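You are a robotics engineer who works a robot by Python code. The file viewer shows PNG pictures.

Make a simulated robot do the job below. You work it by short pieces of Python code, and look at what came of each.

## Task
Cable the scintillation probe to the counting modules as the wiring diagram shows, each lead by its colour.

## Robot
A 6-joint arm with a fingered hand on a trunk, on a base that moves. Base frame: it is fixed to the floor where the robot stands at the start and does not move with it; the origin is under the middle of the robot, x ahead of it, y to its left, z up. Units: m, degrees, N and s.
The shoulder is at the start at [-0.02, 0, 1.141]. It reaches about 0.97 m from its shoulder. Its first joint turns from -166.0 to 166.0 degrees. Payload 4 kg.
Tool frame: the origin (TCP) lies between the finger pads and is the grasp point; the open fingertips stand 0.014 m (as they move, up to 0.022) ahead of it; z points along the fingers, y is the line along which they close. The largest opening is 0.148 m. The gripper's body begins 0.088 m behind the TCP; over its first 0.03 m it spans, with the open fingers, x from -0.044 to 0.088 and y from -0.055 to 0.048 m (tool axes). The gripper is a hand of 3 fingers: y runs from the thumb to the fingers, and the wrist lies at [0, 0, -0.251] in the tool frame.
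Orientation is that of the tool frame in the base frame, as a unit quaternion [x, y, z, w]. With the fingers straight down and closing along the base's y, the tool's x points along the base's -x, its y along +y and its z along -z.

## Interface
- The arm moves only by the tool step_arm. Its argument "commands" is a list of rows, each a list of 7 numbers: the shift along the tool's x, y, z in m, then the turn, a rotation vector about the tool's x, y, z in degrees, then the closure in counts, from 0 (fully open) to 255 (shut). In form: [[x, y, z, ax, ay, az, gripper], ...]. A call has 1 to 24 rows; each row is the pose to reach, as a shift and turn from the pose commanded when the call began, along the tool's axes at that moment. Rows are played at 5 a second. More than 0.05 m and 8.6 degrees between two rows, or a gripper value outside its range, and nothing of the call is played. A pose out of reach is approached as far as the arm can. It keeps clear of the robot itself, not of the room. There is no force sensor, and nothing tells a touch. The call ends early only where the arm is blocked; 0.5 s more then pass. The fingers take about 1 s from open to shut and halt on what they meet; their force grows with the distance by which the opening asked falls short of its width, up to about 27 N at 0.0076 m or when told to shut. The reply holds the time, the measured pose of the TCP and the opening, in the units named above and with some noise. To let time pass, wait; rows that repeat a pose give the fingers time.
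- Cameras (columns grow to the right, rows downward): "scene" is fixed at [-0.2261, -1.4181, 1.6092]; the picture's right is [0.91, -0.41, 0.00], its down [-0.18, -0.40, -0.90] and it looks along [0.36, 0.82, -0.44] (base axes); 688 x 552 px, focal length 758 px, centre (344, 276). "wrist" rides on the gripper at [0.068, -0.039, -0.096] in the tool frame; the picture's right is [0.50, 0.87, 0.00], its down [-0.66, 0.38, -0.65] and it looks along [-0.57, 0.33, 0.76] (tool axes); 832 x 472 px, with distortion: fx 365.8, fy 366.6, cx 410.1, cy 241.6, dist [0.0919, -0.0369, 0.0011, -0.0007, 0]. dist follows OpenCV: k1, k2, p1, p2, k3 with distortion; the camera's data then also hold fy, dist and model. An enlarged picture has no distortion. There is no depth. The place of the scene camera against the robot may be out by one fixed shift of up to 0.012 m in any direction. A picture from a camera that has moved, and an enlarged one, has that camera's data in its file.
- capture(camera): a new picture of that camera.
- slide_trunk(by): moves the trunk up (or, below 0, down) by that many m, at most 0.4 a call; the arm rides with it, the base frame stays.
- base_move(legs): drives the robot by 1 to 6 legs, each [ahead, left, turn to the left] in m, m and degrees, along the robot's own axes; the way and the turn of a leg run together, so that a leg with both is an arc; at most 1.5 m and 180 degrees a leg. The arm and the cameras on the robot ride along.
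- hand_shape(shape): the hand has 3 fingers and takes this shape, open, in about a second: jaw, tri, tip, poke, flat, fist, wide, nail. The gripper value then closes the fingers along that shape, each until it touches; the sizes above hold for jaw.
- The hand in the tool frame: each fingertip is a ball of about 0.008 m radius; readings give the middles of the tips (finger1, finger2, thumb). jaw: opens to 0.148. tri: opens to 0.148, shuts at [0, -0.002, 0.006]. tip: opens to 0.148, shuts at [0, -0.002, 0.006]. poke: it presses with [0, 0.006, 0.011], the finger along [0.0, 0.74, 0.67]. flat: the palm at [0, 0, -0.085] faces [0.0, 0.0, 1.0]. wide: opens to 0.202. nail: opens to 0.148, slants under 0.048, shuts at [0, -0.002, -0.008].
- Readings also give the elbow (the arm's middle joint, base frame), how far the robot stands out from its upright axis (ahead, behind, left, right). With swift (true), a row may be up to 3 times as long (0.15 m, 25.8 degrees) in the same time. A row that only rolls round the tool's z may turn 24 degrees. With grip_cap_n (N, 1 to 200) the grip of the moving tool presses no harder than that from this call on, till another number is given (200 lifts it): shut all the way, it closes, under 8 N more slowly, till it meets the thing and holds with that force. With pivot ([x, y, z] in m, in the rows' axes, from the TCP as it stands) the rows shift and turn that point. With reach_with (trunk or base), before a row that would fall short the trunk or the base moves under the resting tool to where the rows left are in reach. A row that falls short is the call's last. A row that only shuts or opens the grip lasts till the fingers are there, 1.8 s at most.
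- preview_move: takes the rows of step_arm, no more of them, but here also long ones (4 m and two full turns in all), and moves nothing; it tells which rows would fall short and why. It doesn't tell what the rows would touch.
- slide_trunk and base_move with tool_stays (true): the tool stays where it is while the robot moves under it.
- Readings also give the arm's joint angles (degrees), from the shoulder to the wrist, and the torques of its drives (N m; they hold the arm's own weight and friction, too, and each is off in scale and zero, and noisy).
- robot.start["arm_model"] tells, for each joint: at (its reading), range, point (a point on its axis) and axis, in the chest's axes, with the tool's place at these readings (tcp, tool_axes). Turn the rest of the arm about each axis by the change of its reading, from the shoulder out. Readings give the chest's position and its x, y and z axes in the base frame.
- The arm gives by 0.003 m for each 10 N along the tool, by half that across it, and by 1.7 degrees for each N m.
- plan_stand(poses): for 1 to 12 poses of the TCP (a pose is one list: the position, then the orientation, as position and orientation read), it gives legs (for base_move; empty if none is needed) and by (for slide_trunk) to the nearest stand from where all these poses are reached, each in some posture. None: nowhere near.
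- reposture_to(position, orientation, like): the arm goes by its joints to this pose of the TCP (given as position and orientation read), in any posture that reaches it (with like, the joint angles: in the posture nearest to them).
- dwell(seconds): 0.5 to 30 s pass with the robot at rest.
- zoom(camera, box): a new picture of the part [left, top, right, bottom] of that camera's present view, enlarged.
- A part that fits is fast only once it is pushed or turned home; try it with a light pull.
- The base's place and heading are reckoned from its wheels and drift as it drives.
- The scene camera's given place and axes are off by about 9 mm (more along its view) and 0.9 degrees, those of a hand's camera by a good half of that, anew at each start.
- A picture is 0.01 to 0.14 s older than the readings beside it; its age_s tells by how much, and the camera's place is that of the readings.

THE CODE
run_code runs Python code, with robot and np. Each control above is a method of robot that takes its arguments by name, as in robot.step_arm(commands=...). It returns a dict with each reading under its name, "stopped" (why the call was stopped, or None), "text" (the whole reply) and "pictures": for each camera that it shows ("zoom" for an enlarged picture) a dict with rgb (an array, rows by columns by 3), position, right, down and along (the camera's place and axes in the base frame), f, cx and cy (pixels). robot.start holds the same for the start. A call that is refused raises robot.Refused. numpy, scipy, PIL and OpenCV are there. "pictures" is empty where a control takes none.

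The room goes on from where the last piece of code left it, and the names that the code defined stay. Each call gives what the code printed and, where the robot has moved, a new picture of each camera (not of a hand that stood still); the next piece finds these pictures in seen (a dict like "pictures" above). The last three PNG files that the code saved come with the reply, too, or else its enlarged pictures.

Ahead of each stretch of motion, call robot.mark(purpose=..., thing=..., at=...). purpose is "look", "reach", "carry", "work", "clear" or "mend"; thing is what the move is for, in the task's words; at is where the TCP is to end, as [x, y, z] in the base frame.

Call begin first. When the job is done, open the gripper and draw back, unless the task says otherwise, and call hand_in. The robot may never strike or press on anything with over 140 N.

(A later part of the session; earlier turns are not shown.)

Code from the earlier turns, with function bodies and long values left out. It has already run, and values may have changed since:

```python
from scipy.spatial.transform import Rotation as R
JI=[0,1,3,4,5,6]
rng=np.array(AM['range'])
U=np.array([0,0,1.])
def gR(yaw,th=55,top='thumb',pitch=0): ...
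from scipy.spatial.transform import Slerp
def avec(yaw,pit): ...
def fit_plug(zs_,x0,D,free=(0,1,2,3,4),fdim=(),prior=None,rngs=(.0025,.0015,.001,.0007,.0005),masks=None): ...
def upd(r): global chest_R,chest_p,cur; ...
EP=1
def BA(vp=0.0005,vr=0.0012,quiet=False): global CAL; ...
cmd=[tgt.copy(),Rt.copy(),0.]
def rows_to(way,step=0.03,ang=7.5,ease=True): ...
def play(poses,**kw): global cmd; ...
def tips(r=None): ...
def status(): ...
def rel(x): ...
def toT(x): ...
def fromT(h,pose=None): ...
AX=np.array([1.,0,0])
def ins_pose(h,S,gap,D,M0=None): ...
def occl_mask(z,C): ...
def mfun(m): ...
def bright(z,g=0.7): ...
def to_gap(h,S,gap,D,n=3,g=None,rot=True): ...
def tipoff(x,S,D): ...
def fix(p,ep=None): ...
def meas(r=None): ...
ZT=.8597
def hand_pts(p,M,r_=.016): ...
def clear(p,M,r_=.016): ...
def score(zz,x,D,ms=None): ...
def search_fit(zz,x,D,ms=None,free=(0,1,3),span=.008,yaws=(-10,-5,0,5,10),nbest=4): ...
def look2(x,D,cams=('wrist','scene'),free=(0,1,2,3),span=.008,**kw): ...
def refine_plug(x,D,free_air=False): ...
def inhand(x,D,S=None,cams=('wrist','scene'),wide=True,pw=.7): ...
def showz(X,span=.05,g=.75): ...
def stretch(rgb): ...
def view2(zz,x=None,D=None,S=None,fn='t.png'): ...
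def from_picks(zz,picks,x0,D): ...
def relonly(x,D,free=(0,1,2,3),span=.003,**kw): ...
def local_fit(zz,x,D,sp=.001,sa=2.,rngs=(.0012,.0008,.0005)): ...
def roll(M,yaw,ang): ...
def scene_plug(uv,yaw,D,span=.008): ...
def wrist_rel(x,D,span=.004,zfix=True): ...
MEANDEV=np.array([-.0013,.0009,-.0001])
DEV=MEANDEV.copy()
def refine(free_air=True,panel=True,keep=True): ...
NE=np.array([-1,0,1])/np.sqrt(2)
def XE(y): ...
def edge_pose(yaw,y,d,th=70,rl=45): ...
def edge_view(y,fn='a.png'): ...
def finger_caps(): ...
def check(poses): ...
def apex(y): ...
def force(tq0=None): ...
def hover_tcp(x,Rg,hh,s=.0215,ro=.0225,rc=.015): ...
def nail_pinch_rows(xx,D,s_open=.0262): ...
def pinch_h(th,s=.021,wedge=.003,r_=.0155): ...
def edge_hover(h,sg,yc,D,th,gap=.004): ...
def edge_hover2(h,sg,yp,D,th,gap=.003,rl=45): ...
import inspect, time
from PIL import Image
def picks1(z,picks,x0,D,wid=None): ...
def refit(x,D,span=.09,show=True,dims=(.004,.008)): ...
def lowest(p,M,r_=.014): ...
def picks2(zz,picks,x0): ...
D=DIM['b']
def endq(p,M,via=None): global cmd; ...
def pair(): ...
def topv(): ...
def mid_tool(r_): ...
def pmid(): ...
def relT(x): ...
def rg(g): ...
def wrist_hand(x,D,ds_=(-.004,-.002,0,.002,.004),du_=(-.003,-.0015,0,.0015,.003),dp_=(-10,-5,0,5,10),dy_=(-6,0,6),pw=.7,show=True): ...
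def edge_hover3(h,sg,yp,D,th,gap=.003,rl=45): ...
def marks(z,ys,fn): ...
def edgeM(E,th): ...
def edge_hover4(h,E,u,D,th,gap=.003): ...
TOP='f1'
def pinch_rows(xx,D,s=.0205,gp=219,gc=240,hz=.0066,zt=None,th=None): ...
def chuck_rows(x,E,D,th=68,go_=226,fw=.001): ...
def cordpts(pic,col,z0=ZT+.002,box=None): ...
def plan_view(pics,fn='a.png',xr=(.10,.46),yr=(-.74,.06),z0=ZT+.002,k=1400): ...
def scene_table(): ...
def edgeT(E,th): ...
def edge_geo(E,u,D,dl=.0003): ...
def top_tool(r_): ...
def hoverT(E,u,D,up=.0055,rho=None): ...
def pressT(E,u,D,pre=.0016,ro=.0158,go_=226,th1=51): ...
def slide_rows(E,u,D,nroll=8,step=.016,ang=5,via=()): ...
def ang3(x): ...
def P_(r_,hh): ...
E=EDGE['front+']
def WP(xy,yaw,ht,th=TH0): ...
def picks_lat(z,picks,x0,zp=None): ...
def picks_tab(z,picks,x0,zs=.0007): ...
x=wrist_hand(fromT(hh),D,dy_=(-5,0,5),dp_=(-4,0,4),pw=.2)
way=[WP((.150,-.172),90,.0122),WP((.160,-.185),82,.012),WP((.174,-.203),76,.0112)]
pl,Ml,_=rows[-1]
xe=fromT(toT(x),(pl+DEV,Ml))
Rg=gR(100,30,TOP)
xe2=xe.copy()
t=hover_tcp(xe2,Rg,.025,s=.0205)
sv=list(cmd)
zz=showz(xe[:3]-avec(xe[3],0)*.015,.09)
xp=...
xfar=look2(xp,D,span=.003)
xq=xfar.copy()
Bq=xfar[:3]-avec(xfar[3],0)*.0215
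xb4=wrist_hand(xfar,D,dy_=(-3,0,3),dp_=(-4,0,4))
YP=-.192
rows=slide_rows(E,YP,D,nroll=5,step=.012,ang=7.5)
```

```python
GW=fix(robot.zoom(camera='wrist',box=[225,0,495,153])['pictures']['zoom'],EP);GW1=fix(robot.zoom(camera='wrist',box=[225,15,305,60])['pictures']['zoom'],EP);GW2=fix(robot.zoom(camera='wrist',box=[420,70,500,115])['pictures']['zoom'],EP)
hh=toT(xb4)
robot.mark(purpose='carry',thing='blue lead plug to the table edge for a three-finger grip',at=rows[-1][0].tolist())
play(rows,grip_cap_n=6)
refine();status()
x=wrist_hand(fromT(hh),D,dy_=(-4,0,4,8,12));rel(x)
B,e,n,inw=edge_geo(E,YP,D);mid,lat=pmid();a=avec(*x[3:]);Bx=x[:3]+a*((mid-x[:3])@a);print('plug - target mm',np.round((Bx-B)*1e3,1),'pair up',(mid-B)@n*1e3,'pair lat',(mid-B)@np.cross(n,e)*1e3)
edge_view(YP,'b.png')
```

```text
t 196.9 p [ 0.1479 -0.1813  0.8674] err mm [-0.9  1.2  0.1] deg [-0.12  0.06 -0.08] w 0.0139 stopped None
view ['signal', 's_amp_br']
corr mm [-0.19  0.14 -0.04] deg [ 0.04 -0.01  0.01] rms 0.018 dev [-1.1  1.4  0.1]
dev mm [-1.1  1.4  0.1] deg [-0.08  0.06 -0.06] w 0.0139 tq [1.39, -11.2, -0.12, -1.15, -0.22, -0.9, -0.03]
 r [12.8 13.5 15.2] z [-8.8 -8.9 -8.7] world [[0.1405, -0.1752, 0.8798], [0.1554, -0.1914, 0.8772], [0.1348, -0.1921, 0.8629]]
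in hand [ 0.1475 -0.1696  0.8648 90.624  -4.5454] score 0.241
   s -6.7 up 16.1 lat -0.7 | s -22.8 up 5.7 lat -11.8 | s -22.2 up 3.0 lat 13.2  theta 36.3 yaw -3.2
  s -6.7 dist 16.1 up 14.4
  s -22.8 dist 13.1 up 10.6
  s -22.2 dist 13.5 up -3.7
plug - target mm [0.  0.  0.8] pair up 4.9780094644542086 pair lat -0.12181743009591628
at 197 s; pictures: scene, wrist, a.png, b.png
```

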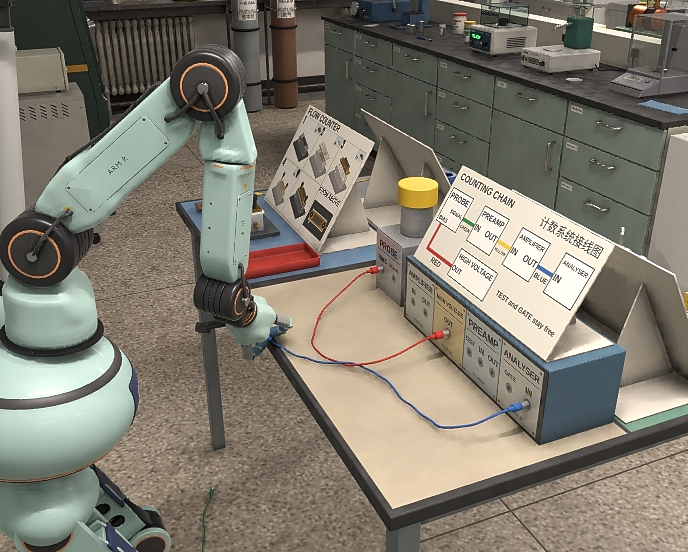

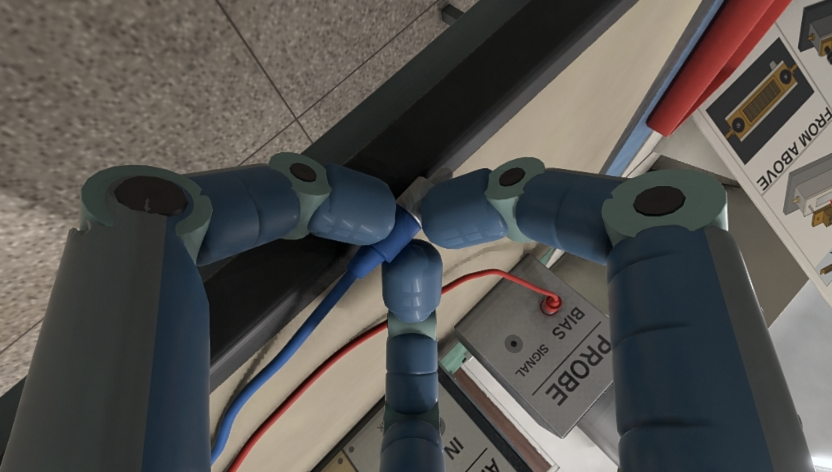

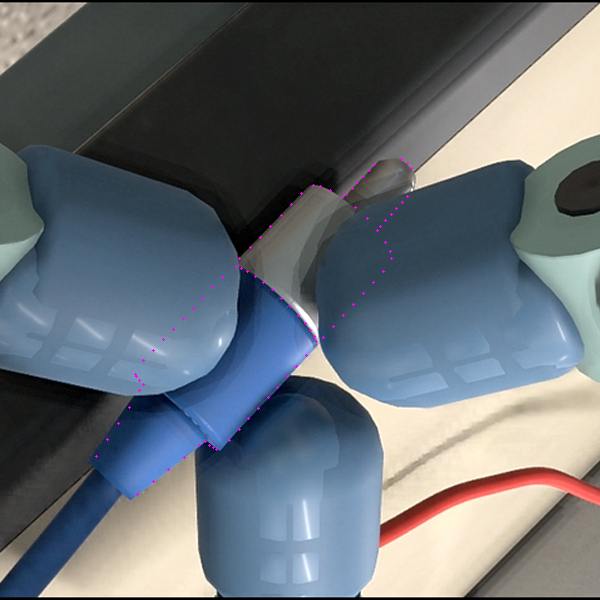

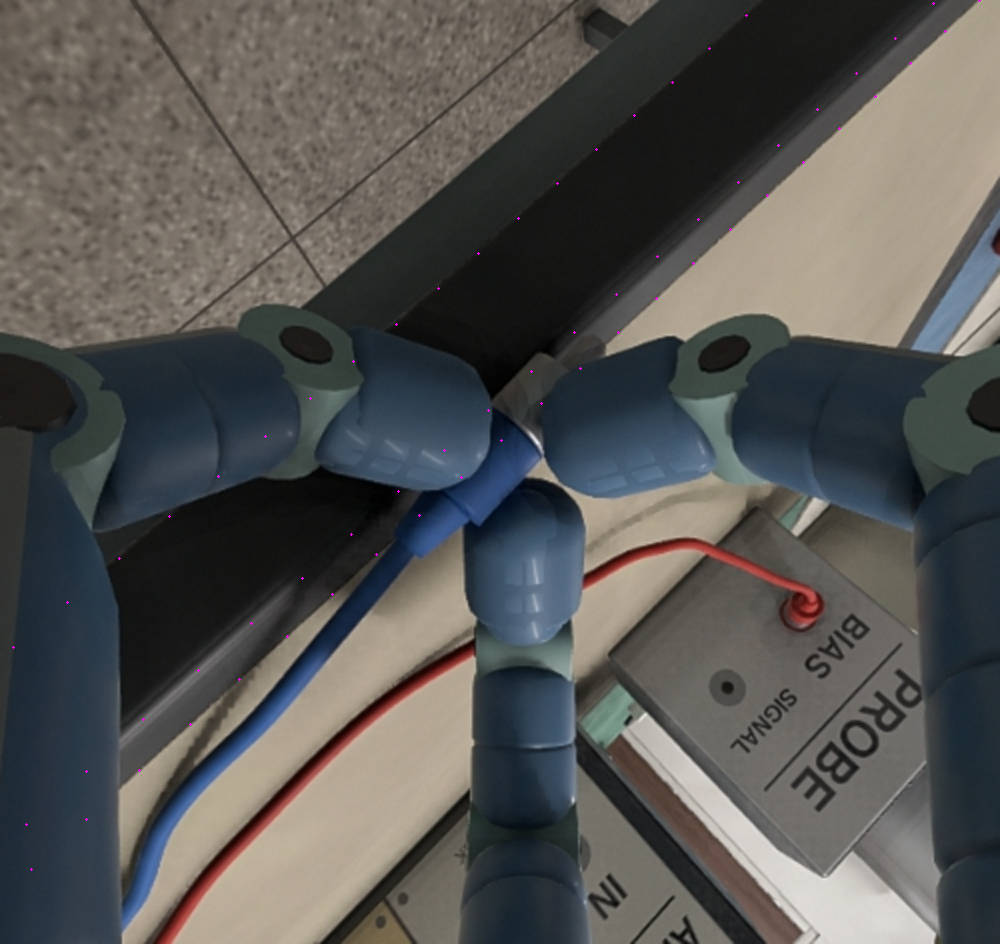

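```python
rows=pressT(E,YP,D,pre=.0011,th1=54)
rows=[(p+inw*.0001,M,g) for p,M,g in rows];rows.append((rows[-1][0],rows[-1][1],255));check(rows)
robot.mark(purpose='reach',thing='blue lead plug (three-finger grip at the table edge)',at=rows[-1][0].tolist())
play(rows,grip_cap_n=8)
refine(free_air=False);status()
xg=np.r_[B+e*.022,E['yaw'],0]
x=wrist_hand(xg,D,dy_=(-18,-12,-6,0,6,12,18),dp_=(-10,-5,0,5),du_=(-.0015,0,.0015),pw=.3);rel(x);ang3(x)
```

```text
end q [ 30.  48. 130. -97. -63.  17.] margin [134.  70.   3.  67.  52. 155.] min|j6| 50.0 max step 11.0
t 199.1 p [ 0.1501 -0.1772  0.862 ] err mm [-2.3  1.7  1. ] deg [-0.15 -0.11 -0.18] w 0.0162 stopped None
view ['signal']
dev mm [-2.3  1.7  1. ] deg [-0.15 -0.11 -0.18] w 0.0162 tq [0.75, -13.0, 0.2, -3.22, 0.82, -1.01, -0.14]
 r [14.3 12.9 15.2] z [-10.5  -9.3  -8.7] world [[0.1408, -0.1772, 0.8772], [0.1592, -0.1881, 0.8691], [0.1395, -0.1886, 0.854]]
in hand [ 0.1497 -0.1691  0.8653 81.8453 -0.0899] score 0.257
   s -9.2 up 14.0 lat -1.2 | s -17.4 up -4.4 lat -12.0 | s -20.7 up -4.5 lat 12.7  theta 58.2 yaw 6.5
  s -9.2 dist 14.0 up 11.8
  s -17.4 dist 12.7 up 3.8
  s -20.7 dist 13.5 up -11.3
  angles f1-f2 105 f2-th 140 th-f1 114
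at 199 s; pictures: scene, wrist, a.png
```

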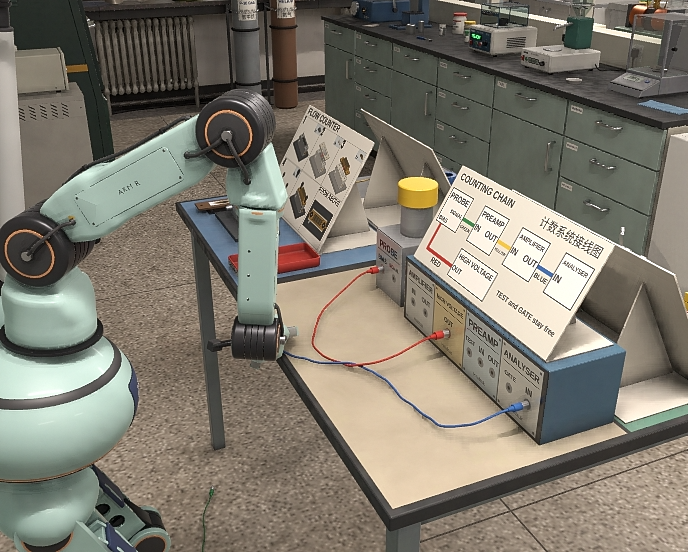

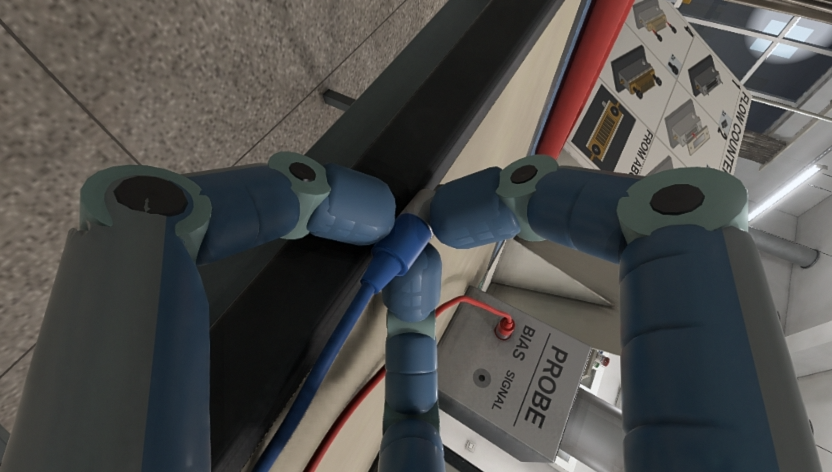

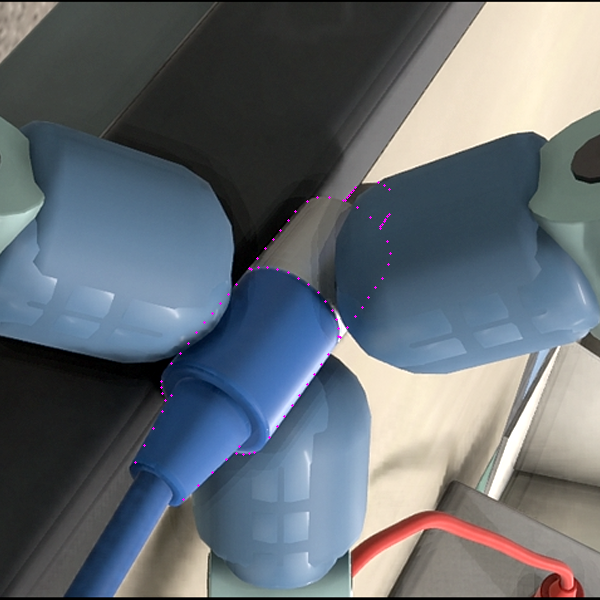

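```python
H1=np.array([0.0005,-0.0008,0.0100,0.13,0.05,0.99]);H1[3:]/=np.linalg.norm(H1[3:])
S=CAL['F']['amp_out']
pi_,Mi=ins_pose(H1,S,.010,D,gR(0,80,'f1'));pi_=pi_-DEV
p0,M0,_=cmd;sl=Slerp([0,1],R.from_matrix([M0,Mi]))
lift=[(p0+NE*.003+U*.001,M0,255),(p0+NE*.007+U*.007,M0,255)]
sv=list(cmd);cmd[0]=lift[-1][0]
way=[(p0+[.008,0,.036],sl(.04).as_matrix(),255),(np.array([.24,-.20,.932]),sl(.35).as_matrix(),255),(np.array([.34,-.275,.93]),sl(.85).as_matrix(),255),(pi_+[-.015,0,.001],Mi,255),(pi_,Mi,255)]
rows=rows_to(way,step=.026,ang=7);cmd[0]=sv[0];Q=check(lift+rows);print(len(rows),[min(lowest(p,M,.013).values()) for p,M,g in rows],[clear(p,M,.013) for p,M,g in rows if clear(p,M,.013)],np.round(Q[:,3]))
```

```text
end q [ 14.  54. 119. -13. -81.  62.] margin [133.  64.  14.  67.  26. 110.] min|j6| 63.0 max step 7.0
16 [5, 15, 19, 25, 30, 31, 30, 29, 29, 30, 30, 31, 31, 27, 23, 22] [{'f1tip': 9, 'f1k1': 22, 'f2tip': 12, 'thtip': 11}] [130. 132. 132. 133. 133. 133. 133. 133. 133. 133. 132. 132. 131. 130. 128. 126. 122. 119.]
at 199 s; pictures: none, as the robot has not moved
```

```python
robot.mark(purpose='carry',thing='blue lead plug to AMPLIFIER OUT',at=pi_.tolist())
play(lift,grip_cap_n=8)
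play(rows,grip_cap_n=16)
refine();status();tq0=np.array(cur['joint torques'])
def chuck_fit(x,D,S,span=.06,wide=True):
    zz=showz(x[:3]-avec(*x[3:])*.008,span);ms=[mfun(occl_mask(z,x[:3]-avec(*x[3:])*.019)) for z in zz];a=avec(*x[3:]);C=tips().mean(0);c=[(score(zz,x,D,ms),x)]
    if wide:
        for s in np.arange(.015,.0241,.0015):
            for dz in(-.003,-.002,-.001,0,.001):
                for dy in(-.001,0,.001):
                    for dp in(-9,-6,-3,0,3,6,9):
                        for dw in(-6,-3,0,3,6):
                            x0=np.r_[C+[0,dy,dz]+avec(x[3]+dw,x[4]+dp)*s,x[3]+dw,x[4]+dp];c.append((score(zz,x0,D,ms),x0))
    c.sort(key=lambda t:-t[0]);out=[]
    for s,x0 in c[:6]:
        xx,_,e=fit_plug(zz,x0,D,masks=ms,rngs=(.001,.0007,.0005),prior=lambda v:np.r_[(v[:3]-x0[:3])/.0015,(v[3:]-x0[3:])/3]);out.append((score(zz,xx,D,ms),xx))
    out.sort(key=lambda t:-t[0]);xx=out[0][1];print('fit',xx,round(float(out[0][0]),3));relT(xx);ang3(xx);tipoff(xx,S,D);view2(zz,xx,D,S);return xx,zz
t0=time.time();x,zz=chuck_fit(fromT(H1),D,S);print(time.time()-t0)
```

```text
t 200.0 p [ 0.1473 -0.1771  0.8731] err mm [-0.1  1.8  0.1] deg [-0.32 -0.15 -0.13] w 0.0134 stopped None
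t 203.8 p [ 0.4039 -0.3051  0.9151] err mm [-0.6  1.3 -0.7] deg [-0.01 -0.26  0.01] w 0.0101 stopped None
view ['amp_in', 'amp_out', 'test', 'pre_in', 'pre_out', 'gate', 's_amp_bl', 's_amp_tr', 's_hv_br', 's_pre_bl', 's_pre_br', 's_an_bl']
corr mm [-0.12 -0.19 -0.02] deg [-0.01 -0.11 -0.06] rms 0.051 dev [-0.7  1.  -0.6]
dev mm [-0.7  1.  -0.6] deg [-0.01 -0.37 -0.04] w 0.0101 tq [0.84, -15.36, 0.1, -2.64, 0.0, -1.2, -0.1]
 r [10.6 11.6 12.7] z [-11.1  -8.3  -8.1] world [[0.3941, -0.3073, 0.927], [0.3947, -0.3159, 0.9119], [0.3951, -0.2942, 0.91]]
fit [ 0.4125 -0.305   0.9134 -0.8054 -4.1705] 0.168
   s -19.4 up 12.2 lat -2.5 | s -17.5 up -2.8 lat -11.1 | s -17.2 up -4.7 lat 10.5  theta 86.6 yaw -0.5
  angles f1-f2 93 f2-th 141 th-f1 126
tip - socket mm [-10.61  -0.42  -1.62] yaw,pitch [-0.8 -4.2]
22.54703426361084
at 204 s; pictures: scene, wrist, t.png
```

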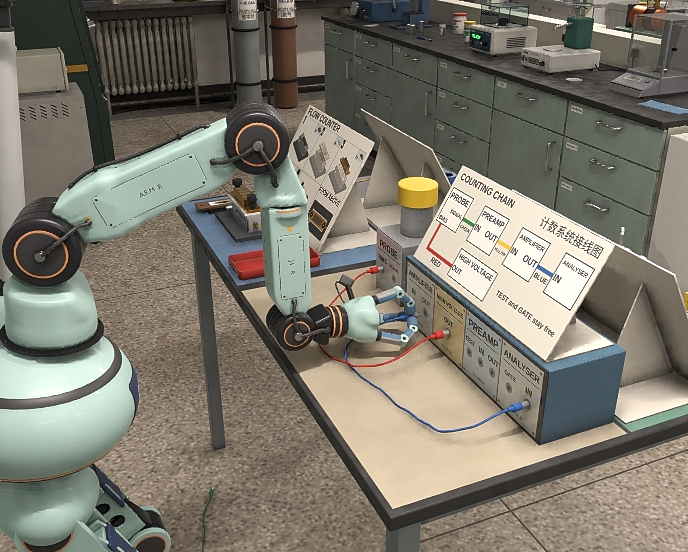

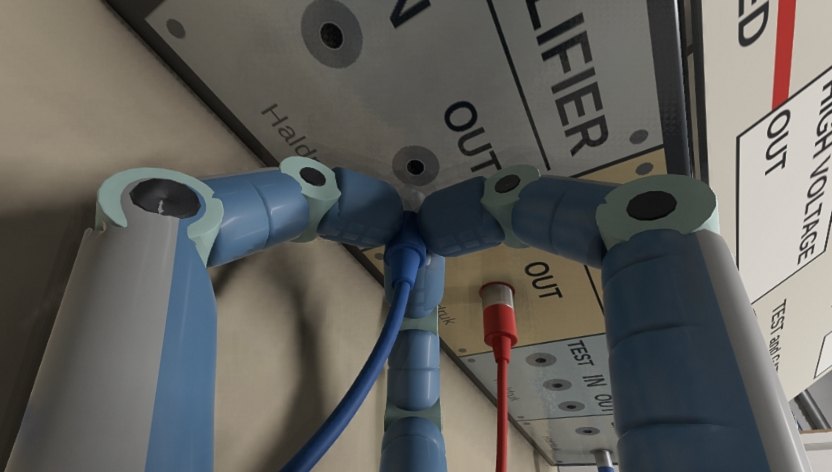

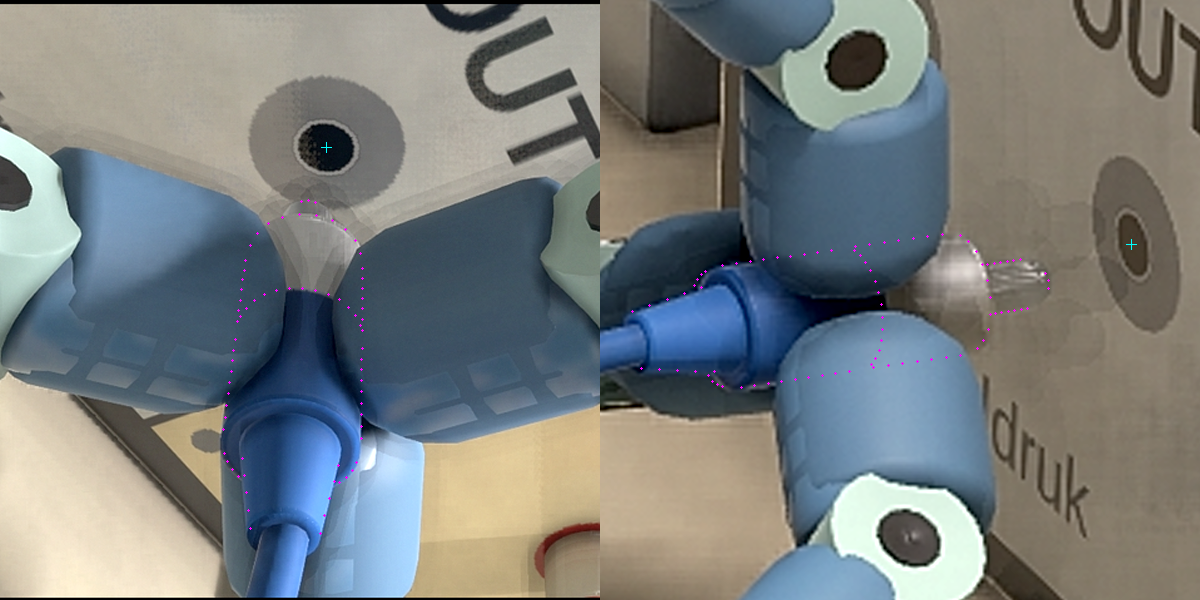

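```python
h=toT(x);rows=to_gap(h,S,.0025,D,n=3);print([min(lowest(p,M,.012).items(),key=lambda t:t[1]) for p,M,g in rows])
play(rows)
refine();status();tq0=np.array(cur['joint torques'])
x,zz=chuck_fit(fromT(h),D,S,wide=False)
```

```text
[('f2k2', 20), ('wrist', 15), ('wrist', 15)]
t 204.8 p [ 0.4117 -0.3053  0.9147] err mm [-0.7  0.9 -1.5] deg [-0.24  0.02  0.21] w 0.0101 stopped None
view ['amp_in', 'test', 'pre_in', 'pre_out', 'gate', 's_amp_bl', 's_amp_br', 's_amp_tr', 's_hv_br', 's_pre_bl', 's_pre_br', 's_an_bl']
corr mm [-0.66  0.43  0.64] deg [-0.05 -0.03 -0.1 ] rms 0.054 dev [-1.5  1.1 -0.8]
dev mm [-1.5  1.1 -0.8] deg [-0.3  -0.01  0.1 ] w 0.0101 tq [0.81, -15.74, -0.09, -2.97, -0.03, -1.23, -0.02]
 r [11.  11.6 12.7] z [-11.5  -8.3  -8.1] world [[0.4002, -0.3091, 0.9264], [0.4023, -0.3158, 0.9115], [0.4025, -0.2941, 0.9095]]
fit [ 0.4201 -0.3044  0.9136  0.8309 -0.5904] 0.176
   s -20.1 up 12.6 lat -4.4 | s -17.9 up -2.4 lat -11.1 | s -17.4 up -4.3 lat 10.6  theta 86.9 yaw -1.2
  angles f1-f2 83 f2-th 146 th-f1 131
tip - socket mm [-3.    0.41 -0.91] yaw,pitch [ 0.8 -0.6]
at 205 s; pictures: scene, wrist, t.png
```

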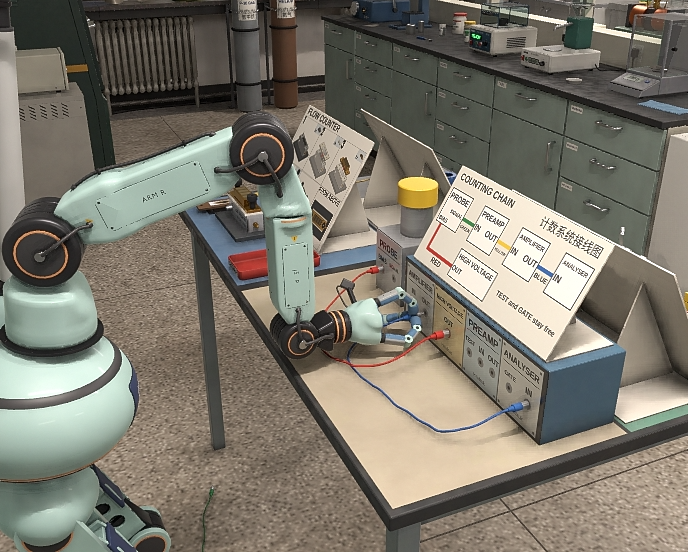

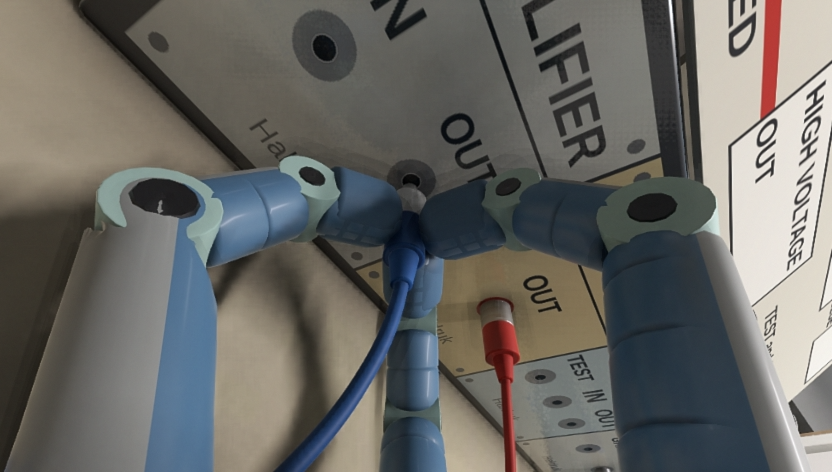

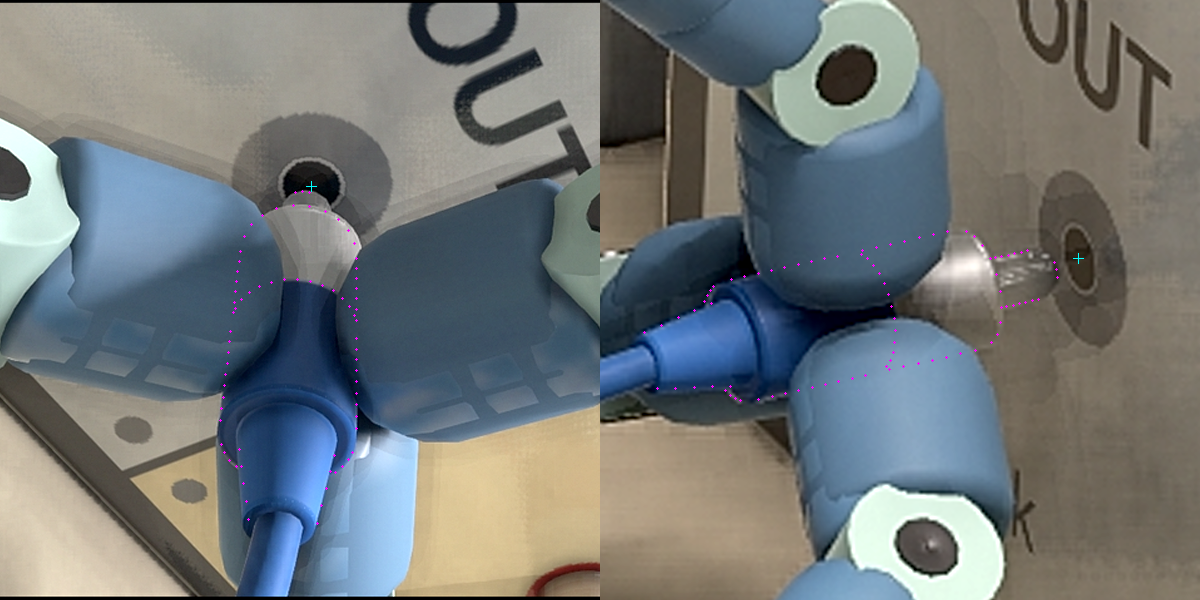

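```python
h=toT(x);p0,M0,g0=cmd;c=np.array([0,-.0003,.0009])
robot.mark(purpose='work',thing='blue lead plug into AMPLIFIER OUT',at=(p0+c+AX*.012).tolist())
play([(p0+c+AX*d,M0,g0) for d in(.0015,.004,.0065,.009)])
refine(free_air=False);status();F=force(tq0)
x,zz=chuck_fit(fromT(h),D,S,wide=False)
```

```text
t 206.0 p [ 0.418  -0.3047  0.9167] err mm [-3.4  1.7 -0.3] deg [-0.31  0.03  0.03] w 0.0107 stopped None
view ['amp_in', 'test', 'pre_in', 'pre_out', 'gate', 's_amp_bl', 's_amp_br', 's_amp_tr', 's_hv_br', 's_pre_bl', 's_pre_br', 's_an_bl']
corr mm [-0.2  -0.38 -0.07] deg [ 0.01 -0.03  0.01] rms 0.047 dev [-3.6  1.4 -0.4]
dev mm [-3.6  1.4 -0.4] deg [-0.3  -0.    0.04] w 0.0107 tq [0.15, -16.85, -0.14, -5.03, -0.2, -1.56, -0.06]
 r [ 9.7 11.6 12.9] z [-11.1  -8.3  -8.9] world [[0.4074, -0.3081, 0.9266], [0.4092, -0.3158, 0.9128], [0.4086, -0.2939, 0.9107]]
force on world N [4.9 0.5 0.7]
fit [ 0.4266 -0.3047  0.9147 -0.9751 -1.3636] 0.184
   s -19.5 up 11.4 lat -3.7 | s -17.2 up -2.4 lat -11.3 | s -18.1 up -4.4 lat 10.5  theta 87.6 yaw 0.6
  angles f1-f2 84 f2-th 145 th-f1 131
tip - socket mm [ 3.51 -0.17  0.07] yaw,pitch [-1.  -1.4]
at 206 s; pictures: scene, wrist, t.png
```

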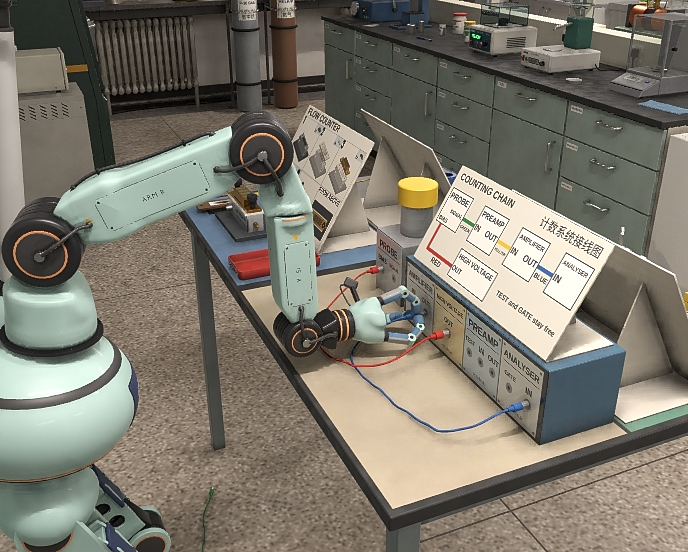

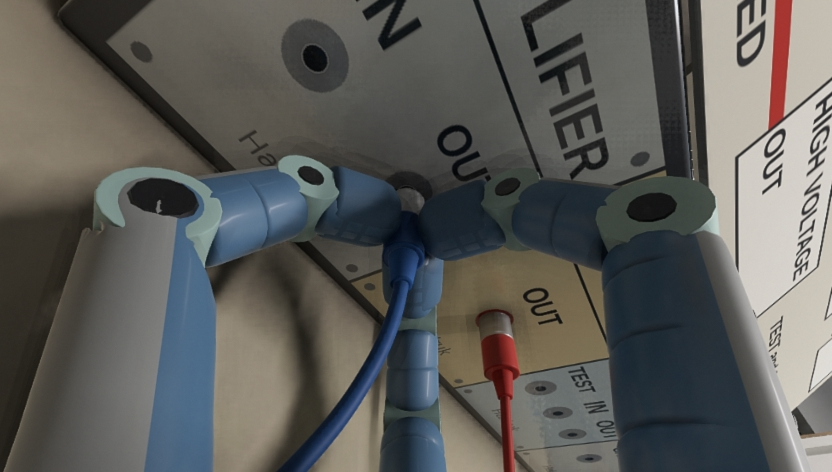

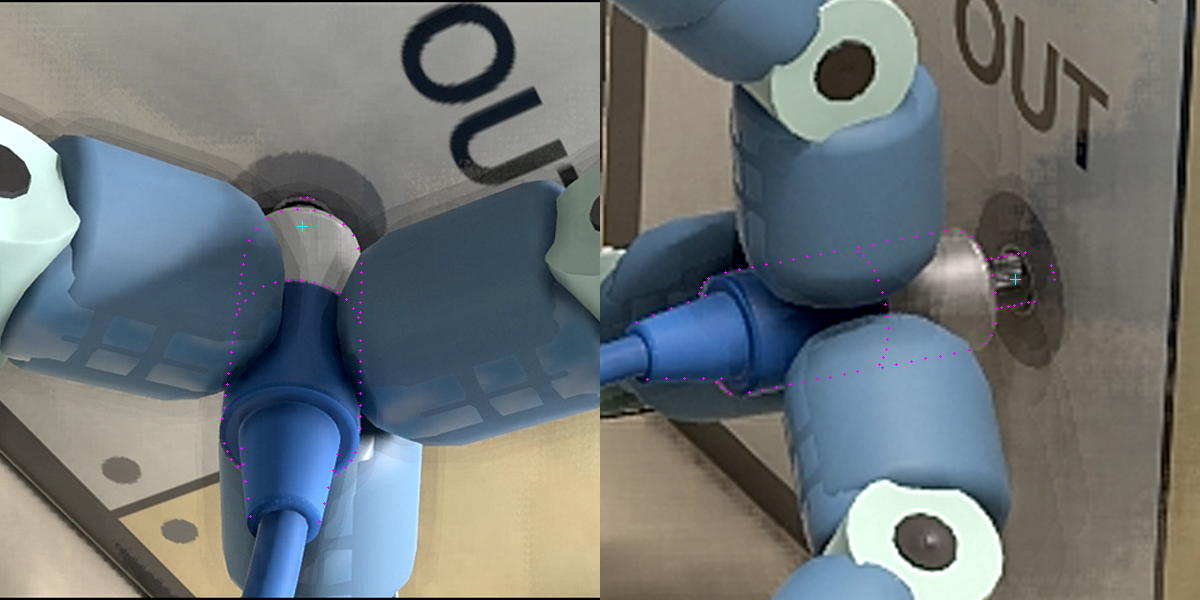

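```python
h=toT(x);p0,M0,g0=cmd
play([(p0+AX*d,M0,g0) for d in(.0025,.005,.0075,.010)])
refine(free_air=False);status();force(tq0)
x,zz=chuck_fit(fromT(h),D,S,wide=False);view2(zz,None,D,S)
```

```text
t 207.0 p [ 0.4256 -0.3058  0.9165] err mm [-5.8  0.7 -0.6] deg [-0.17  0.2  -0.02] w 0.0114 stopped None
view ['amp_in', 'test', 'pre_in', 'pre_out', 's_amp_bl', 's_amp_br', 's_amp_tr', 's_hv_br', 's_pre_bl', 's_pre_br']
corr mm [-1.    0.61 -0.36] deg [-0.13 -0.04  0.02] rms 0.052 dev [-6.8  1.2 -0.7]
dev mm [-6.8  1.2 -0.7] deg [-0.3   0.16  0.  ] w 0.0114 tq [-1.77, -18.34, 0.13, -9.1, -0.2, -1.77, -0.01]
 r [10.2 11.9 12.9] z [-11.6  -9.8  -8.9] world [[0.4138, -0.3074, 0.9271], [0.4145, -0.3156, 0.9114], [0.4155, -0.2941, 0.9104]]
force on world N [16.6  0.9  0.2]
fit [ 0.4327 -0.3046  0.9145 -0.3593 -0.0712] 0.179
   s -19.0 up 12.5 lat -2.9 | s -18.2 up -3.2 lat -11.1 | s -17.3 up -4.1 lat 10.4  theta 86.2 yaw -0.1
  angles f1-f2 93 f2-th 142 th-f1 125
tip - socket mm [9.62 0.03 0.12] yaw,pitch [-0.4 -0.1]
at 207 s; pictures: scene, wrist, t.png
```

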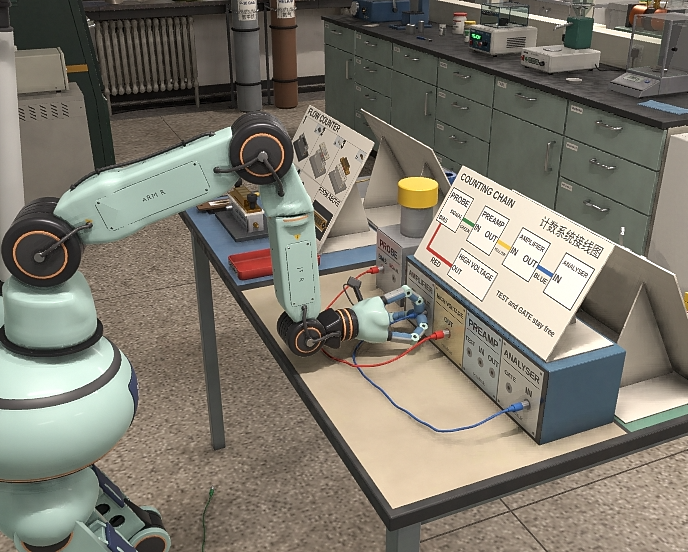

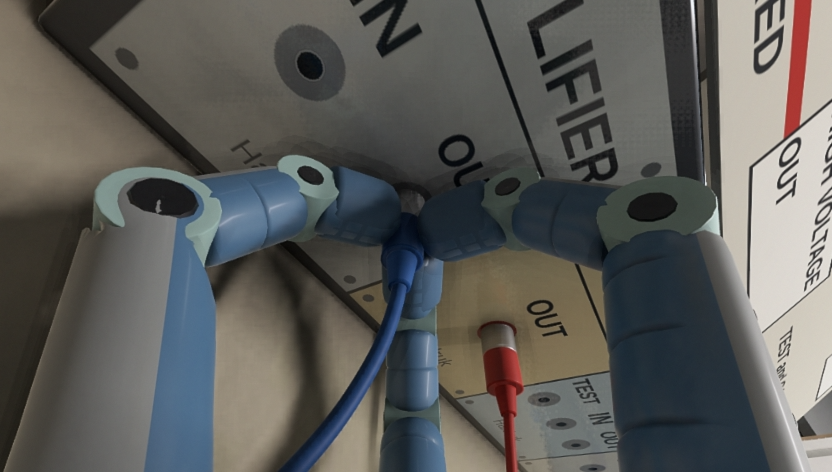

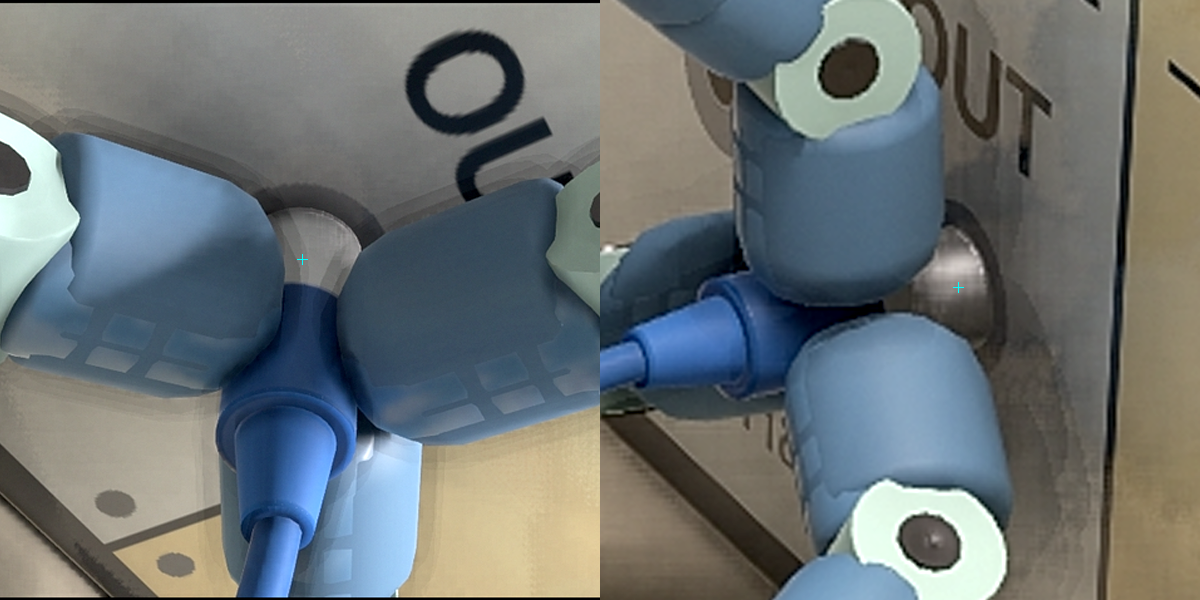

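```python
print(MEANDEV,CAL.keys())
Image.fromarray(np.hstack([stretch(GW1['rgb']),stretch(GW2['rgb'])])).save('a.png');Image.fromarray(stretch(GW['rgb'])).save('b.png')
Mf=gR(-95,30,'f1');pf=np.array([.073,-.145,.006])
r=robot.plan_stand(poses=[np.r_[pf,R.from_matrix(Mf).as_quat()].tolist()]);print(r['text'])
r=robot.plan_stand(poses=[np.r_[pf,R.from_matrix(Mf).as_quat()].tolist(),np.r_[[.17,-.25,.87],R.from_matrix(Mf).as_quat()].tolist(),np.r_[[.03,-.2,.85],R.from_matrix(Mf).as_quat()].tolist()]);print(r['text'])
print(robot.start['text'][:3000])
```

```text
[-0.0013  0.0009 -0.0001] dict_keys(['sp', 'sr', 'wp', 'wr', 'F', 'v', 'e', 'psi'])
legs: None
by: None
legs: None
by: None
clock: 0.0
position: [0.0954, -0.416, 1.1742]
orientation: [0.0, 1.0, 0.0, 0.0]
grip_width: 0.148
shape: jaw
fingertips: [[0.0714, 0.0406, 0.0063], [-0.071, 0.0409, 0.0058], [-0.0008, -0.0827, 0.0065]]
joint angles: [79.0, 6.9, 0.0, 101.3, 6.9, 70.6, -171.2]
joint torques: [2.14, -9.18, -0.12, -8.26, -0.12, -0.04, -0.09]
elbow: [0.0378, -0.0815, 1.5044]
trunk travel left (down, up): [-0.289, 0.028]
robot x, y, heading: [-0.0045, -0.0006, -0.2]
stands out: [0.26, 0.267, 0.35, 0.506]
chest position: [-0.0492, -0.0002, 1.1442]
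chest axes: [[0.9933, 0.0, -0.1157], [0.0, 1.0, 0.0], [0.1157, 0.0, 0.9933]]
at 207 s; pictures: scene, wrist, a.png, b.png
```

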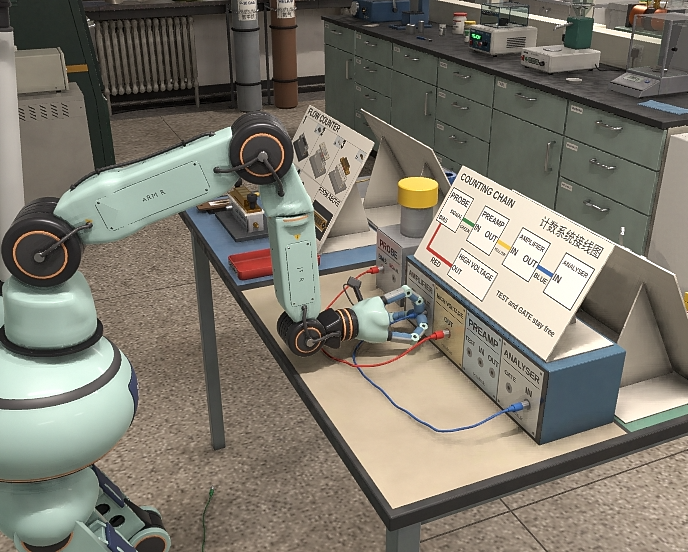

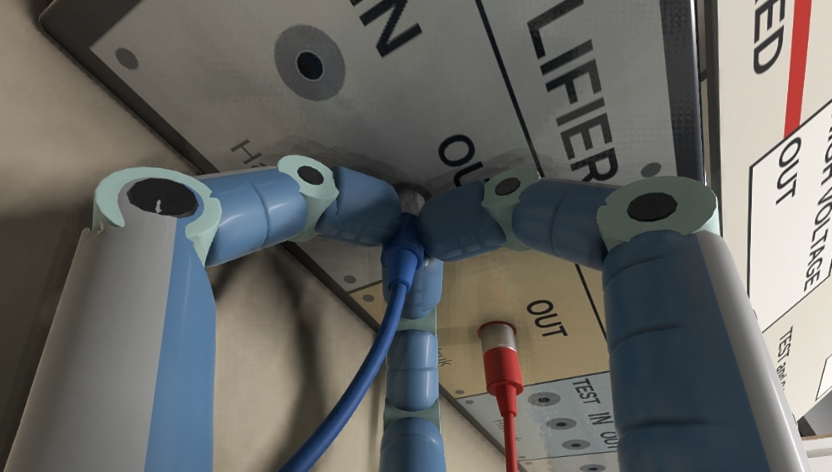

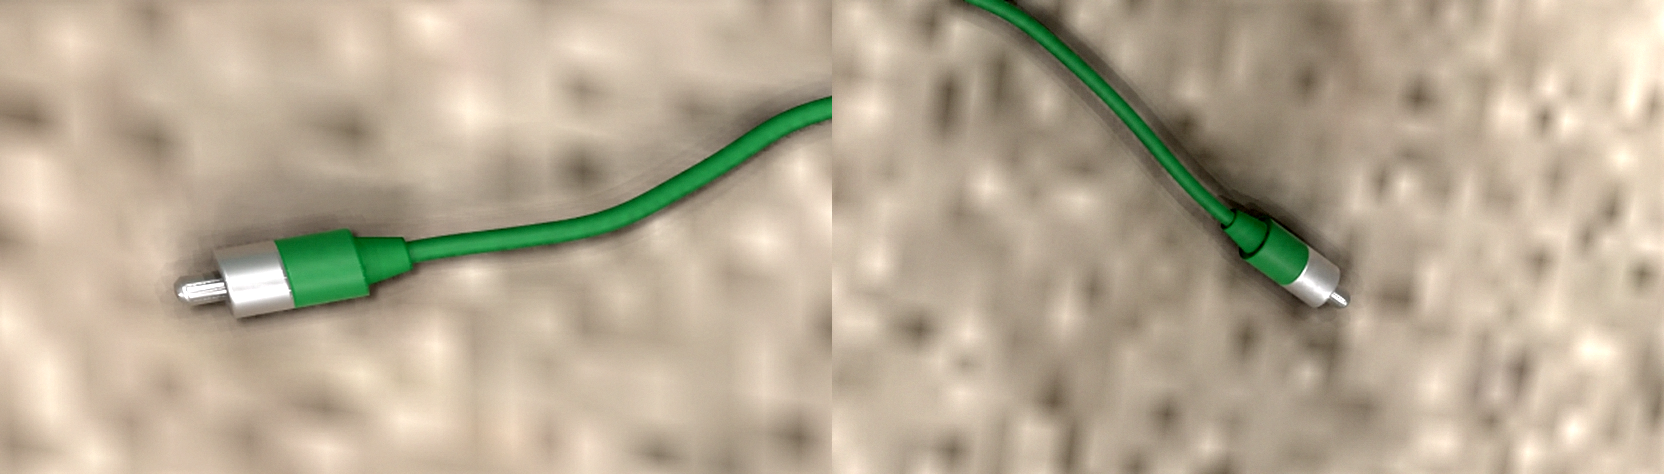

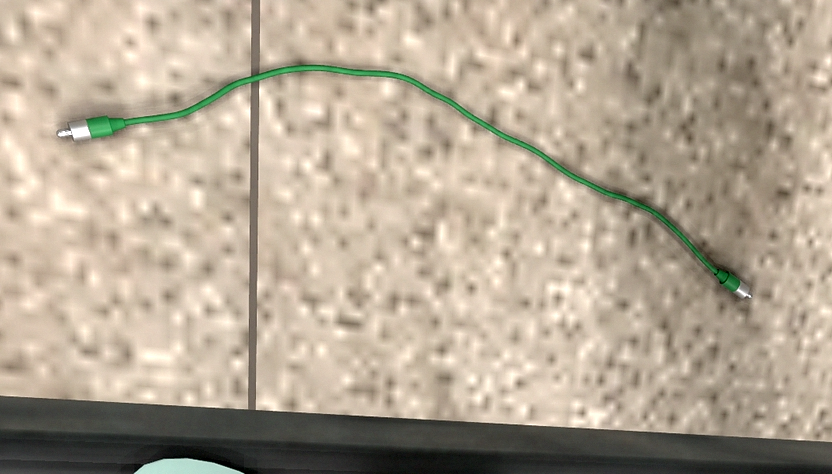

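```python
def ps(p,M):
    r=robot.plan_stand(poses=[np.r_[p,R.from_matrix(M).as_quat()].tolist()]);return r['text'].replace('\n',' ')
for z_ in(.3,.2,.15,.1,.07,.04,.02,.005):
    print(z_,'vert',ps([.073,-.145,z_],gR(-95,0,'f1')),'| th30',ps([.073,-.145,z_],gR(-95,30,'f1')))
print(robot.start['arm_model'])
```

```text
0.3 vert legs: [] by: -0.1 | th30 legs: [] by: -0.2
0.2 vert legs: [] by: -0.2 | th30 legs: [[0.075, 0.075, 0.0], [0.0, 0.0, 15.0]] by: -0.2
0.15 vert legs: [[0.075, 0.075, 0.0]] by: -0.2 | th30 legs: [[0.075, 0.15, 0.0]] by: -0.2
0.1 vert legs: [[0.075, 0.075, 0.0]] by: -0.2 | th30 legs: [[0.075, 0.075, 0.0], [0.0, 0.0, 15.0]] by: -0.2
0.07 vert legs: None by: None | th30 legs: None by: None
0.04 vert legs: None by: None | th30 legs: None by: None
0.02 vert legs: None by: None | th30 legs: None by: None
0.005 vert legs: None by: None | th30 legs: None by: None
{'at': [78.98, 6.92, 0.0, 101.31, 6.92, 70.63, -171.22], 'range': [[-164.0, 164.0], [-84.0, 118.0], [0.0, 0.0], [2.0, 147.0], [-164.0, 164.0], [-115.0, 115.0], [-172.0, 172.0]], 'point': [[0.03, 0.0, -0.1675], [0.03, 0.0, 0.0], [0.0326, -0.0133, 0.1115], [0.0458, -0.0813, 0.3671], [0.0682, -0.1961, 0.3686], [0.1109, -0.4152, 0.2951], [0.119, -0.4152, 0.2256]], 'axis': [[0.0, 0.0, -1.0], [0.9815, 0.1912, 0.0], [0.0, 0.0, 0.0], [0.9815, 0.1912, 0.0], [0.1816, -0.9323, -0.3128], [0.9816, 0.1528, 0.1145], [0.1158, 0.0, -0.9933]], 'slides': [False, False, False, False, False, False, False], 'tcp': [0.1399, -0.4152, 0.0461], 'tool_axes': [[-0.9933, -0.0001, -0.1158], [-0.0001, 1.0, 0.0], [0.1158, 0.0, -0.9933]]}
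at 207 s; pictures: scene, wrist
```

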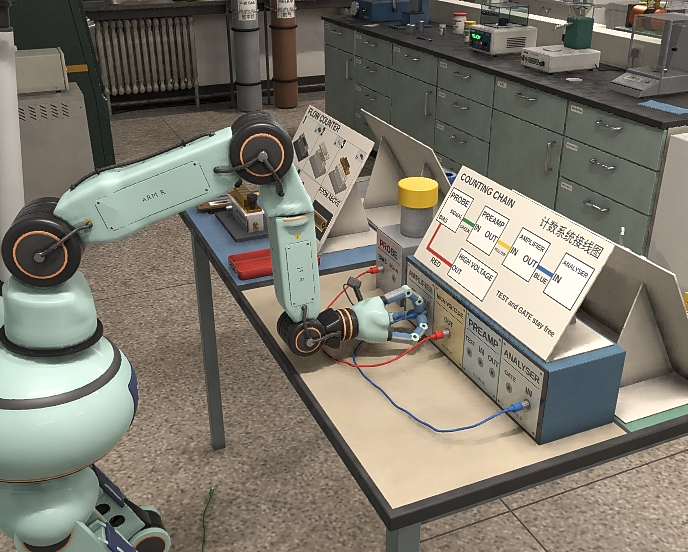

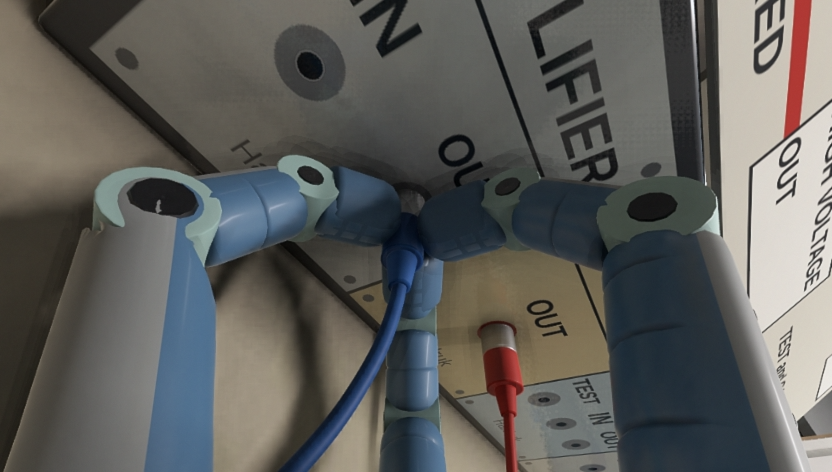

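```python
pb,Mb,_=cmd;h=toT(x)
robot.mark(purpose='work',thing='blue lead plug in AMPLIFIER OUT (light pull)',at=(pb-AX*.0075).tolist())
play([(pb-AX*.004,Mb,255),(pb-AX*.0076,Mb,255)]);refine(free_air=False);force(tq0);x,zz=chuck_fit(fromT(h),D,S,wide=False)
Rg=gR(-90,30,TOP);t=np.array([.17,-.26,.97]);sl=Slerp([0,1],R.from_matrix([Mb,Rg]))
robot.mark(purpose='clear',thing='blue lead (let go and draw back)',at=t.tolist())
play([(pb-AX*.007,Mb,228),(pb-AX*.010,Mb,206),(pb-AX*.022+U*.005,Mb,206)])
way=[(pb+[-.05,.0,.04],sl(.1).as_matrix(),205),(np.array([.28,-.28,.985]),sl(.55).as_matrix(),205),(t,Rg,205)]
rows=rows_to(way,step=.035,ang=7.5);Q=check(rows);print(len(rows),[clear(p,M,.022) for p,M,g in rows if clear(p,M,.022)])
if np.minimum(Q-rng[:,0],rng[:,1]-Q)[:,JI].min()>4:
    play(rows);refine()
    plan_view([scene_table()],'a.png',xr=(.1,.46),yr=(-.7,-.05),k=1600)
```

```text
t 207.8 p [ 0.4238 -0.3056  0.9163] err mm [-0.1  0.9 -0.8] deg [-0.36  0.06  0.07] w 0.0106 stopped None
view ['amp_in', 'test', 'pre_in', 'pre_out', 's_amp_bl', 's_amp_br', 's_amp_tr', 's_hv_br', 's_pre_bl', 's_pre_br']
corr mm [ 0.04  0.38 -0.11] deg [ 0.03 -0.06  0.01] rms 0.051 dev [-0.   1.3 -0.9]
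force on world N [0.3 1.1 0.4]
fit [ 0.4326 -0.3046  0.9146 -0.3863  0.0869] 0.181
   s -18.8 up 12.4 lat -3.1 | s -18.9 up -3.3 lat -11.1 | s -18.1 up -4.3 lat 10.5  theta 86.2 yaw 0.0
  angles f1-f2 93 f2-th 141 th-f1 126
tip - socket mm [9.54 0.04 0.18] yaw,pitch [-0.4  0.1]
t 209.3 p [ 0.4089 -0.3056  0.9214] err mm [-0.5  0.9 -0.7] deg [-0.35  0.11  0.07] w 0.0278 stopped None
end q [-10.  17. 126. 135. -46.  17.] margin [151.  69.  11.  29.  32. 103.] min|j6| 43.0 max step 12.0
16 [{'f1tip': 20, 'thtip': 21}]
t 213.7 p [ 0.1689 -0.2598  0.9698] err mm [-1.1  0.2 -0.2] deg [-0.01 -0.31  0.16] w 0.0288 stopped None
view []
at 214 s; pictures: scene, wrist, t.png, a.png
```

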